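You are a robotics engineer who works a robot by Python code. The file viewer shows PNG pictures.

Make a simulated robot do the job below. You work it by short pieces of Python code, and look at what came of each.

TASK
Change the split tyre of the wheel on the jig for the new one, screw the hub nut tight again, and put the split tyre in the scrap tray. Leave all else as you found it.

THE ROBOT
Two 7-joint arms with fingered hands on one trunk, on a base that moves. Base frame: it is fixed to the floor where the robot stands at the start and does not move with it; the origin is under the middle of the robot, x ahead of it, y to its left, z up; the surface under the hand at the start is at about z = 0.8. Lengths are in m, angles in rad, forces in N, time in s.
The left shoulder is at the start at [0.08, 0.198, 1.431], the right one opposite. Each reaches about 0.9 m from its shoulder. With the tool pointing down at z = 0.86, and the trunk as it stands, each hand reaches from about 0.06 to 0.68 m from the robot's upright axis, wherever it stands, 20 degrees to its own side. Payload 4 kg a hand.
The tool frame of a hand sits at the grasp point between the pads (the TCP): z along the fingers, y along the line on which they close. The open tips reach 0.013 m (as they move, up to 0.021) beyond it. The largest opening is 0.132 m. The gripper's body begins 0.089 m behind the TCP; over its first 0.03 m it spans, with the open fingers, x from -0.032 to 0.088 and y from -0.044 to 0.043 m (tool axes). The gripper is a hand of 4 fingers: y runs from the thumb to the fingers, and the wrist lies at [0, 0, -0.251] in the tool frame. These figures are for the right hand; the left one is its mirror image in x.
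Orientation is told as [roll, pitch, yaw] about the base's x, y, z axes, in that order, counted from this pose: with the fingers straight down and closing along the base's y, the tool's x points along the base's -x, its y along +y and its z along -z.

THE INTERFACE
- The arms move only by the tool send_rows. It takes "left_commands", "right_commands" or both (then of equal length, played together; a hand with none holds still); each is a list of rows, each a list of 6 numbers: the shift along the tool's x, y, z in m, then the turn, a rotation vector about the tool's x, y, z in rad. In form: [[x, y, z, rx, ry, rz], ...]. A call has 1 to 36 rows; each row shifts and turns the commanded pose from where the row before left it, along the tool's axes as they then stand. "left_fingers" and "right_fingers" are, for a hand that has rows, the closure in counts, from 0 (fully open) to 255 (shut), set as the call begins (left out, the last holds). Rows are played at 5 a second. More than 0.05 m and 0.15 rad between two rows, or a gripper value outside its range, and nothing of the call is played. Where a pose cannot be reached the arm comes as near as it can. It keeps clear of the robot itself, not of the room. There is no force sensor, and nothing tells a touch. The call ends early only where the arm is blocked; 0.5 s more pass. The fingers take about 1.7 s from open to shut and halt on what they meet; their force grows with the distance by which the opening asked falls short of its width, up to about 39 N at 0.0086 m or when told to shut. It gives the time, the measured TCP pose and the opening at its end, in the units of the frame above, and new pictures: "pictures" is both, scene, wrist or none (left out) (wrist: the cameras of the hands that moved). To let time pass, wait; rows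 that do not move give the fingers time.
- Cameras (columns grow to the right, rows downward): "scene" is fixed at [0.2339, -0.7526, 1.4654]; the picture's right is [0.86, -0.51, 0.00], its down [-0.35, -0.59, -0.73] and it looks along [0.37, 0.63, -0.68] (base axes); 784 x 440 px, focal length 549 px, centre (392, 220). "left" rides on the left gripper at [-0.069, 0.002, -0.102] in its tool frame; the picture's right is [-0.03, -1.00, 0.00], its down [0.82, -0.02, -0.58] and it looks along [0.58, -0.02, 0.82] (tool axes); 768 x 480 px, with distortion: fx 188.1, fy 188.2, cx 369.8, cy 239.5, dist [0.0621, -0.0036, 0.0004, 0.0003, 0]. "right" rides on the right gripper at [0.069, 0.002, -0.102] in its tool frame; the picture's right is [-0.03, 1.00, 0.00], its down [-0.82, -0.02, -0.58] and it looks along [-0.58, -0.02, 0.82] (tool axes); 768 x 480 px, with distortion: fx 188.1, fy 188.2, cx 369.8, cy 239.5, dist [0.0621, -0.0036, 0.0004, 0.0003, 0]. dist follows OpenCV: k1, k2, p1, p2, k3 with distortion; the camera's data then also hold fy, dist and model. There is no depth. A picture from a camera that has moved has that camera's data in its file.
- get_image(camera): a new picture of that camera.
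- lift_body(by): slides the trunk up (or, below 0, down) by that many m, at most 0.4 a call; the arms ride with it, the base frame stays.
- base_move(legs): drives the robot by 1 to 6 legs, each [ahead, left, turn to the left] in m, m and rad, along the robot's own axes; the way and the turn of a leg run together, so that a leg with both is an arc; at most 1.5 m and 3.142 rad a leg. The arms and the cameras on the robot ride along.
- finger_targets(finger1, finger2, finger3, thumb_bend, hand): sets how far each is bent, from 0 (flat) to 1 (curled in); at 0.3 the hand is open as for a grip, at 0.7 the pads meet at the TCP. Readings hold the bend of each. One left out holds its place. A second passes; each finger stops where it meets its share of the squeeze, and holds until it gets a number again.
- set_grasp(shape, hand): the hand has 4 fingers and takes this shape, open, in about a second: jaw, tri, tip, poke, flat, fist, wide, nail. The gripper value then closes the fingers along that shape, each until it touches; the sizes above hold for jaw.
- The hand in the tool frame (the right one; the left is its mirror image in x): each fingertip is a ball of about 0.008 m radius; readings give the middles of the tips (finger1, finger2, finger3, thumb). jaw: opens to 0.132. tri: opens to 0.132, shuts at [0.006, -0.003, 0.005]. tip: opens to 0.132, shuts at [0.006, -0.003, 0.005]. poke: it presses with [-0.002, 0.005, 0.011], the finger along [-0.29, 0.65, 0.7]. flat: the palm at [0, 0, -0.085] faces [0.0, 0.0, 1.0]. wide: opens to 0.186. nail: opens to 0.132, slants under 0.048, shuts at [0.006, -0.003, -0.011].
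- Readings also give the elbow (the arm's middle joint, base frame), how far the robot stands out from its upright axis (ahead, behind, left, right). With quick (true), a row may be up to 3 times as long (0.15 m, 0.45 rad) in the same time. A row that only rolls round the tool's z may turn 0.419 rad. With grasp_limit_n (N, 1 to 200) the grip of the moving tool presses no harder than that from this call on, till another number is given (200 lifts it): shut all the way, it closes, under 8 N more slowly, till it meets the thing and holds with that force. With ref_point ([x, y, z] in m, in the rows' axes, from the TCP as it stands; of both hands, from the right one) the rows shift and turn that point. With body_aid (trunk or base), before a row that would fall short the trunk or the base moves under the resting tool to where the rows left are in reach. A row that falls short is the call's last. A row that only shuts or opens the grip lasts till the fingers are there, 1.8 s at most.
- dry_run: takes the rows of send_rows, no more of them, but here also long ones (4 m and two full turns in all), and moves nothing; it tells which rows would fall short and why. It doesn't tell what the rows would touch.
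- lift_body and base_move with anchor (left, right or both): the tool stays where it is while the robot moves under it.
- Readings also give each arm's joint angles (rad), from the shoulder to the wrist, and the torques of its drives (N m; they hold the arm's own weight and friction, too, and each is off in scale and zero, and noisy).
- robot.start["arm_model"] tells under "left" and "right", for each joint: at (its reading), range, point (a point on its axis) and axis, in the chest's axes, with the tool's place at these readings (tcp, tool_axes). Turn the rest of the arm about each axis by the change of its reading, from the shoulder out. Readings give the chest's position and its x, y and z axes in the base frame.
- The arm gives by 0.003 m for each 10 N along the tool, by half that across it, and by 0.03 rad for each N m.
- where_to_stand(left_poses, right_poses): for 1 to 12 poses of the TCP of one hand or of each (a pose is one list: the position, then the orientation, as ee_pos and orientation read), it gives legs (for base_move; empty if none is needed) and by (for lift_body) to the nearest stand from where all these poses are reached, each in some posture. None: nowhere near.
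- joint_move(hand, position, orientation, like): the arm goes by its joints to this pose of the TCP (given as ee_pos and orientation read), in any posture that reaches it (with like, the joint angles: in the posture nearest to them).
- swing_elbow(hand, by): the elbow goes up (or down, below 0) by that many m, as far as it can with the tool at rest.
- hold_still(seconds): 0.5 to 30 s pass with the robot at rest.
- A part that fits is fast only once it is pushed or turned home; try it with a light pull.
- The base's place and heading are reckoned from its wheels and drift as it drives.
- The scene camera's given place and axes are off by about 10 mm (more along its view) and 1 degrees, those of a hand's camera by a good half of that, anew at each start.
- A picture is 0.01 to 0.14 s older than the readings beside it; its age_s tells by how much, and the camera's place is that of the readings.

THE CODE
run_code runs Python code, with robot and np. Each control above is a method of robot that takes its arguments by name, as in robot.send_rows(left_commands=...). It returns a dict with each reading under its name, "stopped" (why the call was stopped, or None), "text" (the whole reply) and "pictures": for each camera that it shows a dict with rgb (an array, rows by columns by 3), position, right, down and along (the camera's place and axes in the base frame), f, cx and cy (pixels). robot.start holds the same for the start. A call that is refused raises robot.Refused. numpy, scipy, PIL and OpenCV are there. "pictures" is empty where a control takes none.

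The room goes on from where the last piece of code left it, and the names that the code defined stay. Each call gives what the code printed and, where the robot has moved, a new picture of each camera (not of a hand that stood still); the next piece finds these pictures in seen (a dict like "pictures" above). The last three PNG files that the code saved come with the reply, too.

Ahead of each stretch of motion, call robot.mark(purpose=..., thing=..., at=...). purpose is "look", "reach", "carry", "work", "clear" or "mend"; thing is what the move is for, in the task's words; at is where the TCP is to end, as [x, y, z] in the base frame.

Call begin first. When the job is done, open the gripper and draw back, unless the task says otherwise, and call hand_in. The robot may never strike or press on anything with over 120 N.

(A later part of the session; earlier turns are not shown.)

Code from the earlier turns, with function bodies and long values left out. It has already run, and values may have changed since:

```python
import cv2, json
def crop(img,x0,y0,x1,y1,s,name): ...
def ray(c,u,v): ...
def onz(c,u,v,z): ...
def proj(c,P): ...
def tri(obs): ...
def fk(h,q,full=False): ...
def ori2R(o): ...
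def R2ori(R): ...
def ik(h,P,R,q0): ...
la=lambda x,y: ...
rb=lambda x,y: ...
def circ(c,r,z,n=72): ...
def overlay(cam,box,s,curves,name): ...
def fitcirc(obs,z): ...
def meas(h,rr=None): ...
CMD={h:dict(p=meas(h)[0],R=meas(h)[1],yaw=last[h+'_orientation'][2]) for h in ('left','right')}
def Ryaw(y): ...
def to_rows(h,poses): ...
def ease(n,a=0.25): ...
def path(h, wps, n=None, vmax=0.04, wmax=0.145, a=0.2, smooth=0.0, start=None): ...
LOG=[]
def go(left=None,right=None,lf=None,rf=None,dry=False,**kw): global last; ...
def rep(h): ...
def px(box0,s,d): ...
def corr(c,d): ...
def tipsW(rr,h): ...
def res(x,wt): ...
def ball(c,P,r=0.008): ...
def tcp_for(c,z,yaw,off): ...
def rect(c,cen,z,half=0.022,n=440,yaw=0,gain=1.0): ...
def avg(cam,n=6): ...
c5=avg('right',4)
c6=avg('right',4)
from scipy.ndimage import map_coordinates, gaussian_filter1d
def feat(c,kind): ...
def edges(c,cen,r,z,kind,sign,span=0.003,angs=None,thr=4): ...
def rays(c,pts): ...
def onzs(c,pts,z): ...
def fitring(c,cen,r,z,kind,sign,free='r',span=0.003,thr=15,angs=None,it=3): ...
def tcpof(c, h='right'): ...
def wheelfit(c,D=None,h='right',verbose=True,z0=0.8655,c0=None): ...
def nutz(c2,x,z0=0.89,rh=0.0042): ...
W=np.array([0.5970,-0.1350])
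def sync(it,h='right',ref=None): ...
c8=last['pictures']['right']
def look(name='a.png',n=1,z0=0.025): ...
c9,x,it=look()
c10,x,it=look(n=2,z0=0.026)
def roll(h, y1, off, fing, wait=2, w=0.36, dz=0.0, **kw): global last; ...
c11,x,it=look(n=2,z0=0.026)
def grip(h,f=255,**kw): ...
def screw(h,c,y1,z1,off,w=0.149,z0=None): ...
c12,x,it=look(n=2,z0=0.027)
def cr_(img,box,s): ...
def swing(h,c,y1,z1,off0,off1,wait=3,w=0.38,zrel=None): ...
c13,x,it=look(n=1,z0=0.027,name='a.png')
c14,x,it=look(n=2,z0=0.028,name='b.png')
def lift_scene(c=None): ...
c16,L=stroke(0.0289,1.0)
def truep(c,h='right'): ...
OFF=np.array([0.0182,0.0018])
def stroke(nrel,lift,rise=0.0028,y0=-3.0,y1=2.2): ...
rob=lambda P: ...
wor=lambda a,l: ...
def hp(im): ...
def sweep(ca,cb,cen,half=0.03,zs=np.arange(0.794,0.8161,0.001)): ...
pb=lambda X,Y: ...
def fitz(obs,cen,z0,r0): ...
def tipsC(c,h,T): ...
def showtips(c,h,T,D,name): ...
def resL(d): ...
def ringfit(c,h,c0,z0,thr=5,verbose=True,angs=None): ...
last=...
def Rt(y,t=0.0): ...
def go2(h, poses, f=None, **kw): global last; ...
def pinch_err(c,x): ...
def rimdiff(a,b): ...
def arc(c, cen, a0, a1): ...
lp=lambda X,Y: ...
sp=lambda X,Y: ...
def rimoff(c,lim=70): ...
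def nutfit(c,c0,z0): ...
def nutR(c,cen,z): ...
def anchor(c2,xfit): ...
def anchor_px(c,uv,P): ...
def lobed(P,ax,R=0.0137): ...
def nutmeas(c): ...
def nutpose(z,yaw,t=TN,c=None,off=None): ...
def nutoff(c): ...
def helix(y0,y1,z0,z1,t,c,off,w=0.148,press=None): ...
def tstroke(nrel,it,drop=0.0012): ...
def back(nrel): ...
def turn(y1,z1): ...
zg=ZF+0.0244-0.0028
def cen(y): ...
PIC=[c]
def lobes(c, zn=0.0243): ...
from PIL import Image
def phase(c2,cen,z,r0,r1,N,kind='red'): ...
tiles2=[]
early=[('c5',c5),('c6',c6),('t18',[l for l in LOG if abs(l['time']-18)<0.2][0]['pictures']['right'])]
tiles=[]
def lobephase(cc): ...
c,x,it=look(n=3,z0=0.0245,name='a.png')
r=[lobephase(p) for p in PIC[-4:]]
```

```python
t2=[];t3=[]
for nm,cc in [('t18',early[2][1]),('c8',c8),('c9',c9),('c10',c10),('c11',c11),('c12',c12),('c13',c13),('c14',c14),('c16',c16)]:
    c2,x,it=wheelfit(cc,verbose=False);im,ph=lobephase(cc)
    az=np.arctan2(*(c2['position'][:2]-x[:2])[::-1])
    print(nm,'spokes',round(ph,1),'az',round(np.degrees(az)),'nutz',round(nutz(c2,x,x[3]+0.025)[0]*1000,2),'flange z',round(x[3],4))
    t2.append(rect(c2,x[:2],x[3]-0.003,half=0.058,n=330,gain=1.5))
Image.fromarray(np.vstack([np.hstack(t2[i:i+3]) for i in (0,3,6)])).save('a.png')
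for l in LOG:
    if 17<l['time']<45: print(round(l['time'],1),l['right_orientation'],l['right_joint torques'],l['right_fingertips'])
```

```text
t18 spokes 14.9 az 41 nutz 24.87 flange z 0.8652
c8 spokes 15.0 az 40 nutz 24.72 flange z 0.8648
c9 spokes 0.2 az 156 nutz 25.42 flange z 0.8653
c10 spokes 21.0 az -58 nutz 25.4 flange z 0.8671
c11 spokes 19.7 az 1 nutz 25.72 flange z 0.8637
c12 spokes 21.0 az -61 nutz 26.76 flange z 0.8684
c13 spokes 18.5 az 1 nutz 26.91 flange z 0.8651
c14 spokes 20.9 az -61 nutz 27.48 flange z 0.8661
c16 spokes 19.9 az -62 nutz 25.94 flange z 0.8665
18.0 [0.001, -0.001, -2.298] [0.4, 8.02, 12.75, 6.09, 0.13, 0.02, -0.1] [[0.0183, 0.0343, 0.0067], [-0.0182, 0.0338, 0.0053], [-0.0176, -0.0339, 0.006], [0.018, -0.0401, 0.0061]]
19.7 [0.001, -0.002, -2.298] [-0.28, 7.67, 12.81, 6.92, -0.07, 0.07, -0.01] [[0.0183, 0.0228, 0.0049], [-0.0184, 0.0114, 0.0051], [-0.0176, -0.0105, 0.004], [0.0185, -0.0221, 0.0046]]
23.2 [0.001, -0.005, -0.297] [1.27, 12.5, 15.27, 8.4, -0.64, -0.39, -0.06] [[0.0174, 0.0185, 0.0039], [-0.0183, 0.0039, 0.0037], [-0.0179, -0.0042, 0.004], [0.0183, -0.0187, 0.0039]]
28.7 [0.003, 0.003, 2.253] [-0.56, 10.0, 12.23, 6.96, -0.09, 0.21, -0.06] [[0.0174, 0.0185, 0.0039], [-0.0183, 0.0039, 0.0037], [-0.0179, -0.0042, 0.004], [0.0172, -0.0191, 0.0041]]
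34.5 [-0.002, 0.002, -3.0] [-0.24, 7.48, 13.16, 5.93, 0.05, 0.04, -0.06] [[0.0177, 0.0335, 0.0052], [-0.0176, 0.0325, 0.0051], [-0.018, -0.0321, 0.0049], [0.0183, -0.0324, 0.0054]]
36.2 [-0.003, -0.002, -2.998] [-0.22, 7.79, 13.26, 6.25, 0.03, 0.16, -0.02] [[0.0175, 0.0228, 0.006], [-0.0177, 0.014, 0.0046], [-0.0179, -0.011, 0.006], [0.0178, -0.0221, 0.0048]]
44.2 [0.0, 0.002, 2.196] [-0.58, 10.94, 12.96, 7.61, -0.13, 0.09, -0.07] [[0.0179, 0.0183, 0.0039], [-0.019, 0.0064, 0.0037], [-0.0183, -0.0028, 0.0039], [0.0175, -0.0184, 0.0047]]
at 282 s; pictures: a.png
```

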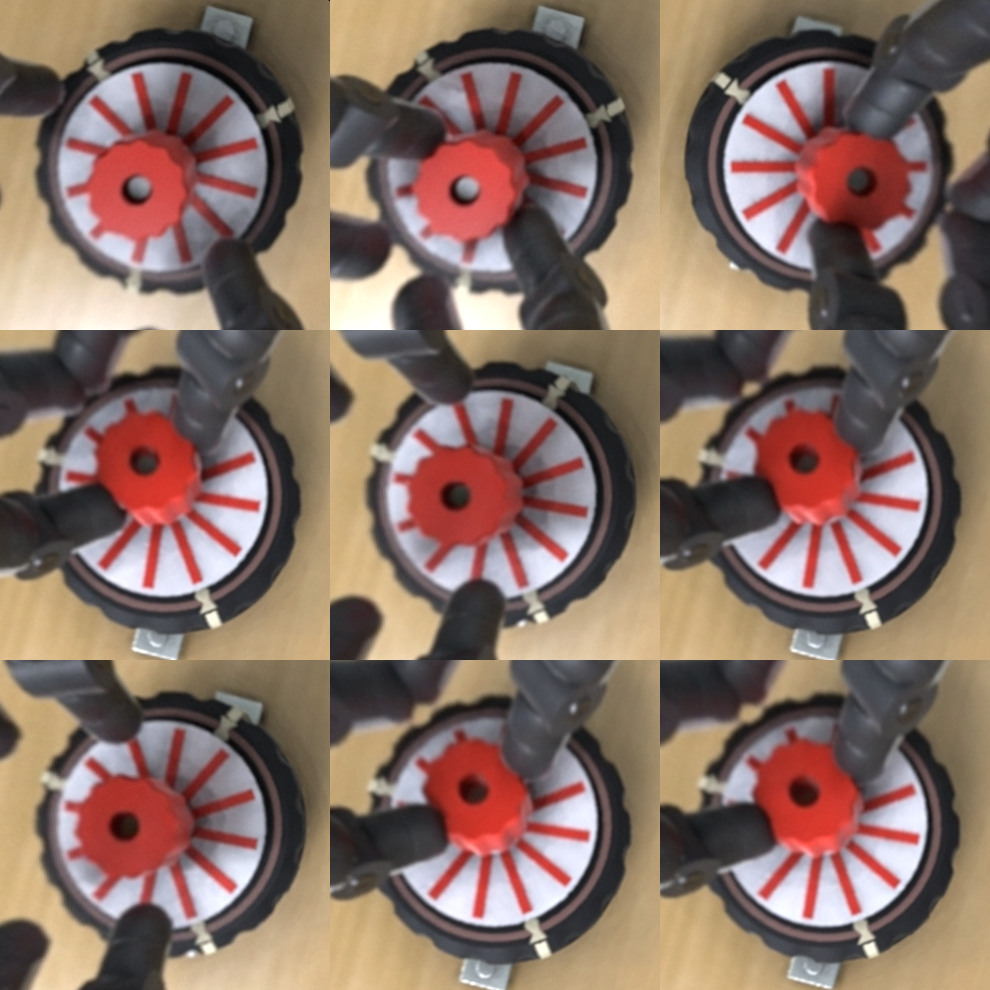

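```python
p0=CMD['right']['p'].copy();y0=CMD['right']['yaw']
end=(0.535,-0.205,1.01,-0.9)
ps=[(p0,y0)]*3+path('right',[(p0[0],p0[1],0.955,y0),end],vmax=0.03,smooth=0.03)
print(len(ps));go(right=ps,dry=True)
robot.mark(purpose="clear",thing="hub nut",at=list(end[:3]))
go(right=ps,rf=0)
cs=avg('scene',6);cr=avg('right',6);cl=avg('left',6)
print('lift',lift_scene(cs))
crop(cs['rgb'],330,140,570,400,4,'a.png')
crop(cl['rgb'],540,130,740,310,5,'b.png')
c2,x,it=wheelfit(cr)
Image.fromarray(rect(c2,x[:2],x[3],half=0.07,n=800,gain=1.4)).save('c.png')
```

```text
10
right hand would fall short: row 9, 10 (row 9: joint 3, 6 at its end (1 is at the shoulder); short by 0.007 m and 0.017 rad; the last pose is in reach with the trunk moved by 0.05 m; with body_aid the robot looks for a place from which the rows are in reach)
right fingertips at the last pose, as now bent (base frame): [[0.538, -0.18, 1.006], [0.548, -0.218, 1.005], [0.541, -0.224, 1.006], [0.509, -0.204, 1.006]]
t=287.1 right p=[ 0.5471 -0.195   0.9971] err_mm=[ 12.1  10.  -12.9] yaw=-0.900 rot_err=[ 0.004 -0.007 -0.062] gap=0.132 q=[-0.4  -0.86  1.68  1.24  1.25 -2.81  0.78] tq=[-0.45, 6.41, 12.0, 6.09, -0.05, 0.19, -0.05]
lift 0.27
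flange [ 0.5964 -0.1344  0.0358  0.8683] 120 0.128 tcp [ 0.5475 -0.1946  0.9988] in tool [0.022  0.0733 0.1311]
at 287 s; pictures: scene, right, a.png, b.png, c.png
```

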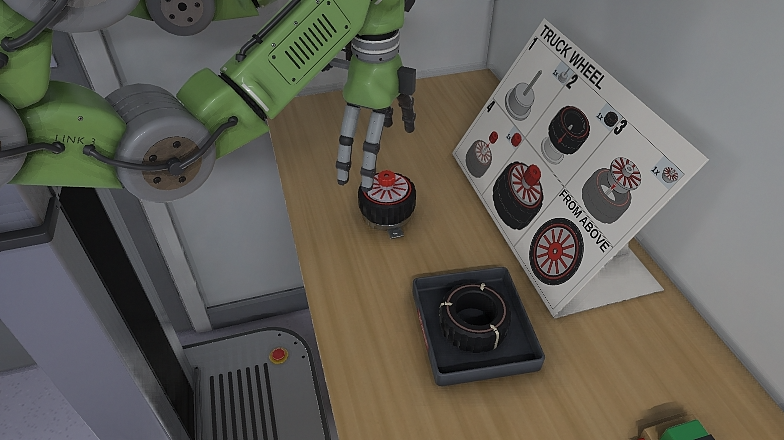

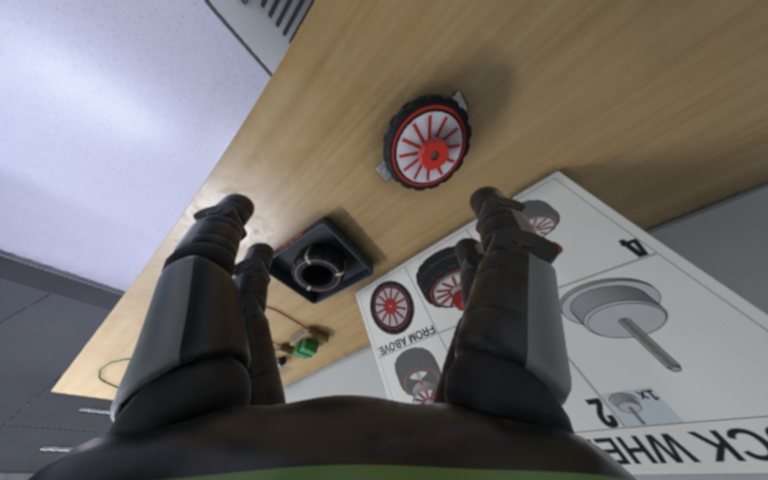

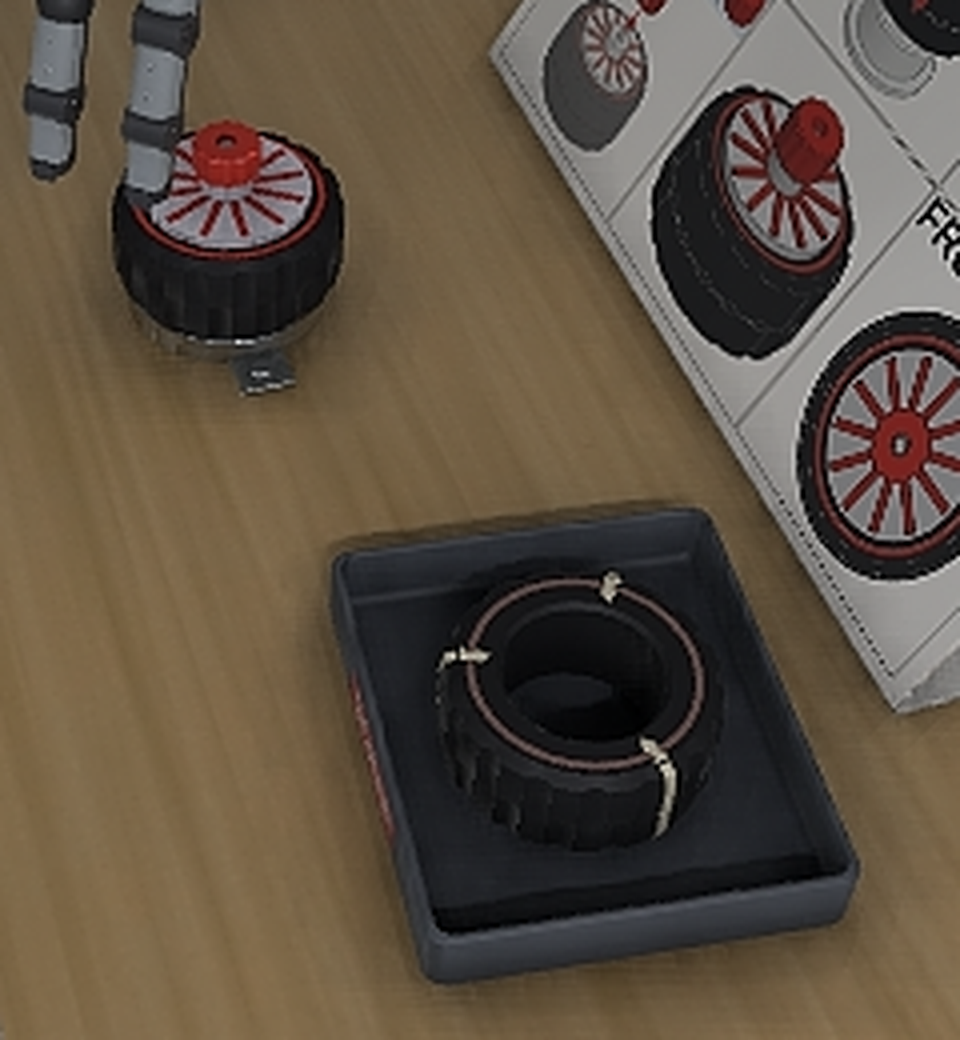

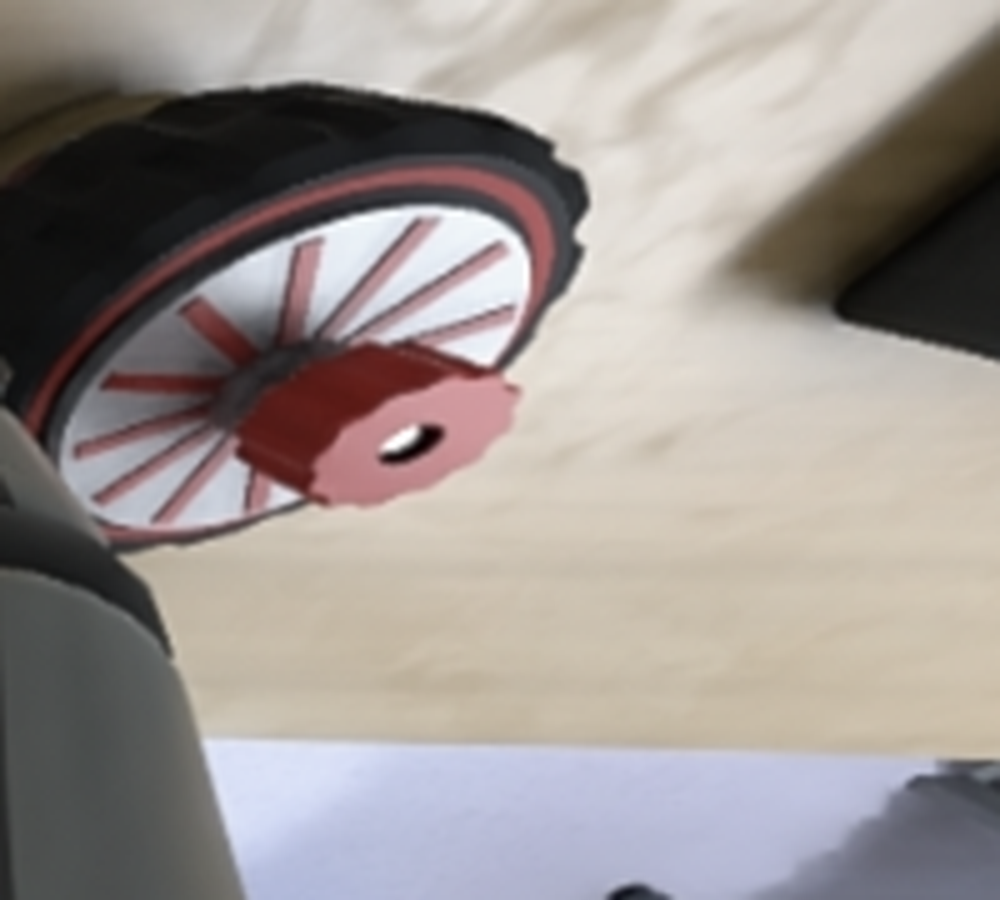

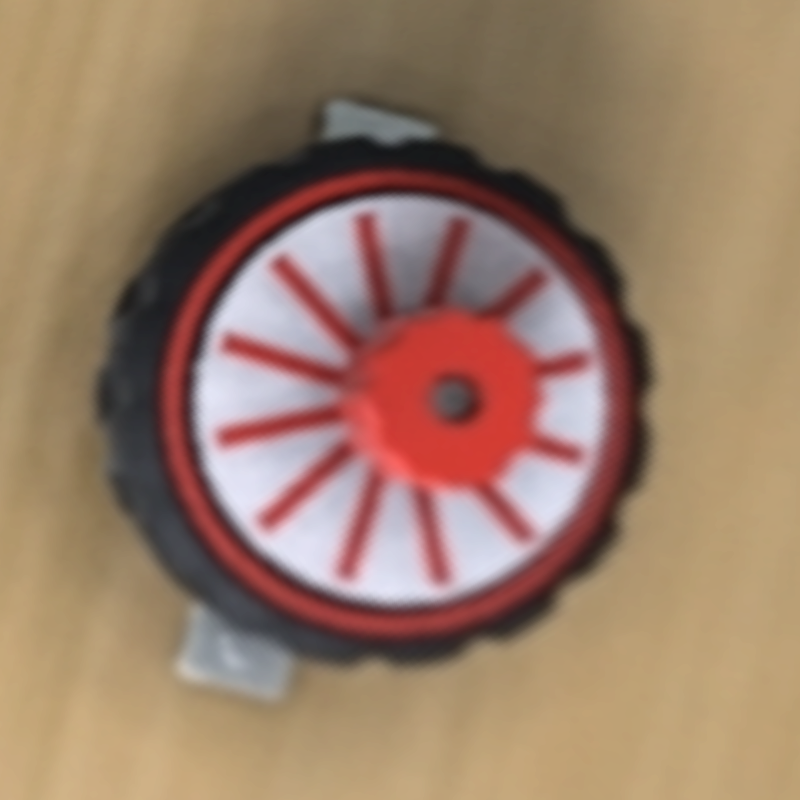

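```python
s0=robot.start['pictures']['scene']['rgb'];s1=avg('scene',6)['rgb']
Image.fromarray(np.vstack([s0,s1])).resize((1176,1320),Image.LANCZOS).save('a.png')
A=cv2.resize(s0[160:245,345:430],None,fx=7,fy=7,interpolation=cv2.INTER_CUBIC);B=cv2.resize(s1[160:245,345:430],None,fx=7,fy=7,interpolation=cv2.INTER_CUBIC)
Image.fromarray(np.clip(np.hstack([A,B])*1.4,0,255).astype(np.uint8)).save('b.png')
print(last['text'])
```

```text
time: 287.1
left_ee_pos: [0.6853, 0.086, 0.9515]
left_orientation: [0.001, 0.001, -0.261]
left_finger_gap: 0.1319
left_shape: jaw
left_bend: [0.3, 0.3, 0.3, 0.3]
left_fingertips: [[-0.0181, 0.0735, 0.005], [0.0179, 0.0737, 0.0053], [0.0179, -0.0737, 0.0049], [-0.0188, -0.0735, 0.0046]]
left_joint angles: [0.098, -0.719, 1.649, 0.969, 2.204, 2.438, -2.608]
left_joint torques: [2.24, 5.06, 12.44, 4.89, 0.04, -0.14, -0.02]
left_elbow: [0.3878, 0.1334, 1.1407]
right_ee_pos: [0.5471, -0.195, 0.9971]
right_orientation: [0.008, -0.001, -0.962]
right_finger_gap: 0.132
right_shape: tip
right_bend: [0.3, 0.3, 0.3, 0.3]
right_fingertips: [[0.018, 0.0748, 0.0045], [-0.0186, 0.0738, 0.0052], [-0.0179, -0.0734, 0.0064], [0.018, -0.0744, 0.0068]]
right_joint angles: [-0.405, -0.859, 1.677, 1.236, 1.248, -2.806, 0.78]
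right_joint torques: [-0.45, 6.41, 12.0, 6.09, -0.05, 0.19, -0.05]
right_elbow: [0.2605, -0.2371, 1.1402]
right hand out of reach, approached as far as the arm can: row 9 (row 9: joint 3, 6 at its end (1 is at the shoulder); short by 0.009 m and 0.017 rad)
right joints allow a turn about the tool's z of: [2.094, -3.84]
trunk travel left (down, up): [-0.747, 0.093]
robot x, y, heading: [0.2182, -0.0276, -0.264]
stands out: [0.52, 0.275, 0.315, 0.321]
chest position: [0.2157, -0.0286, 1.3366]
chest axes: [[0.9658, -0.2593, -0.0012], [0.2593, 0.9658, -0.0002], [0.0012, -0.0001, 1.0]]
at 287 s; pictures: a.png, b.png
```

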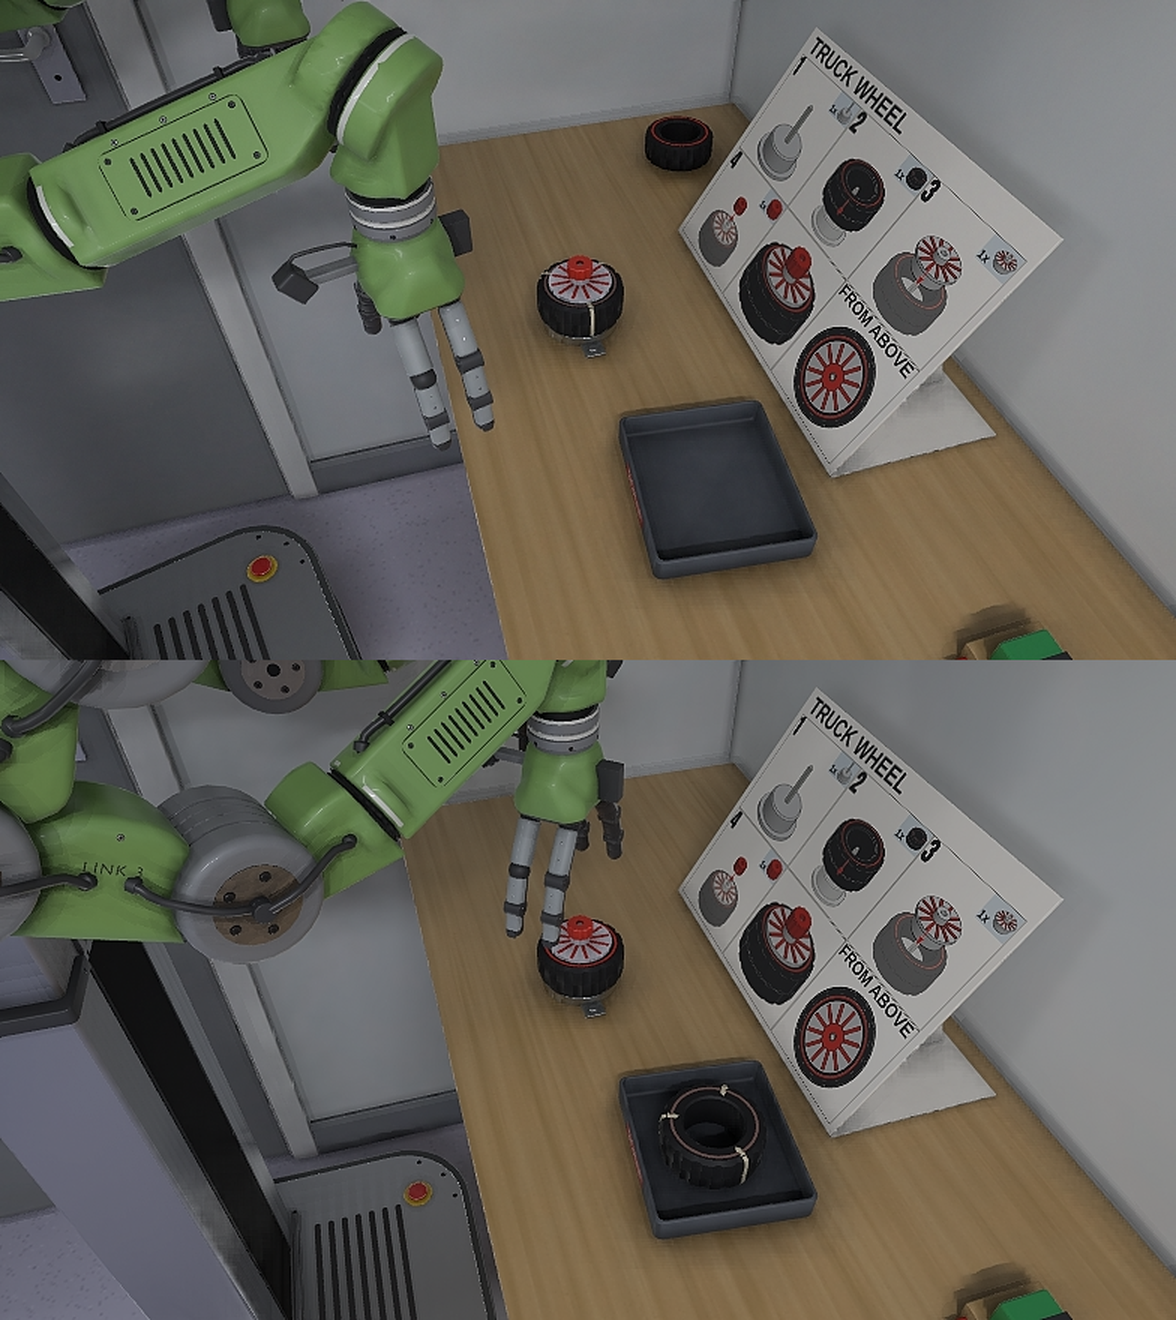

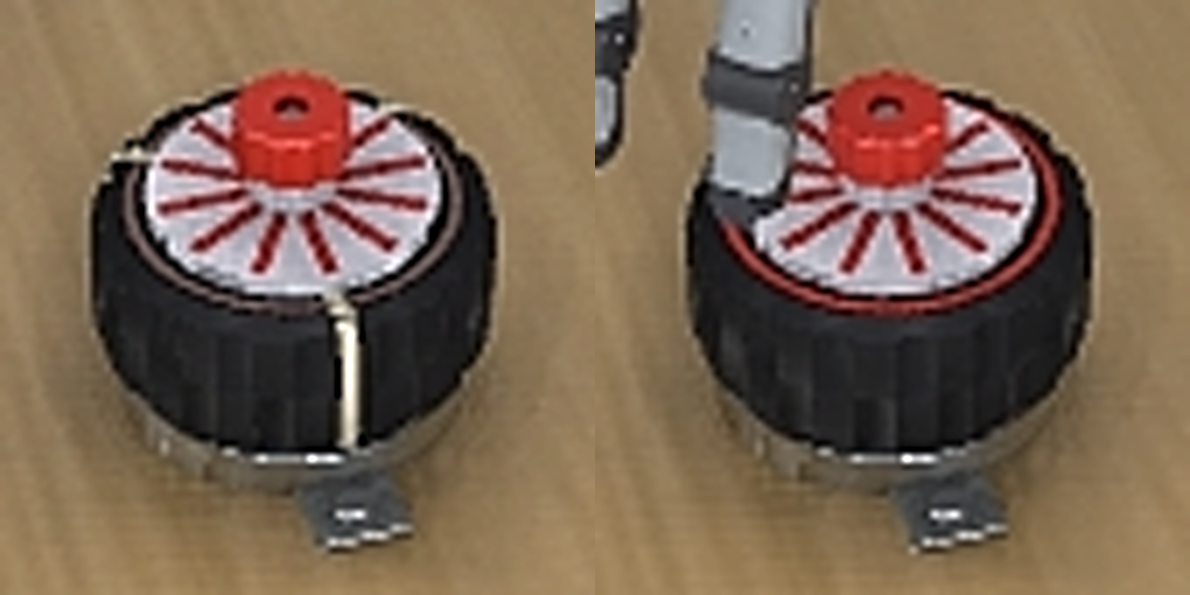

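Request:
hand_in()

```text
Handed in.
```

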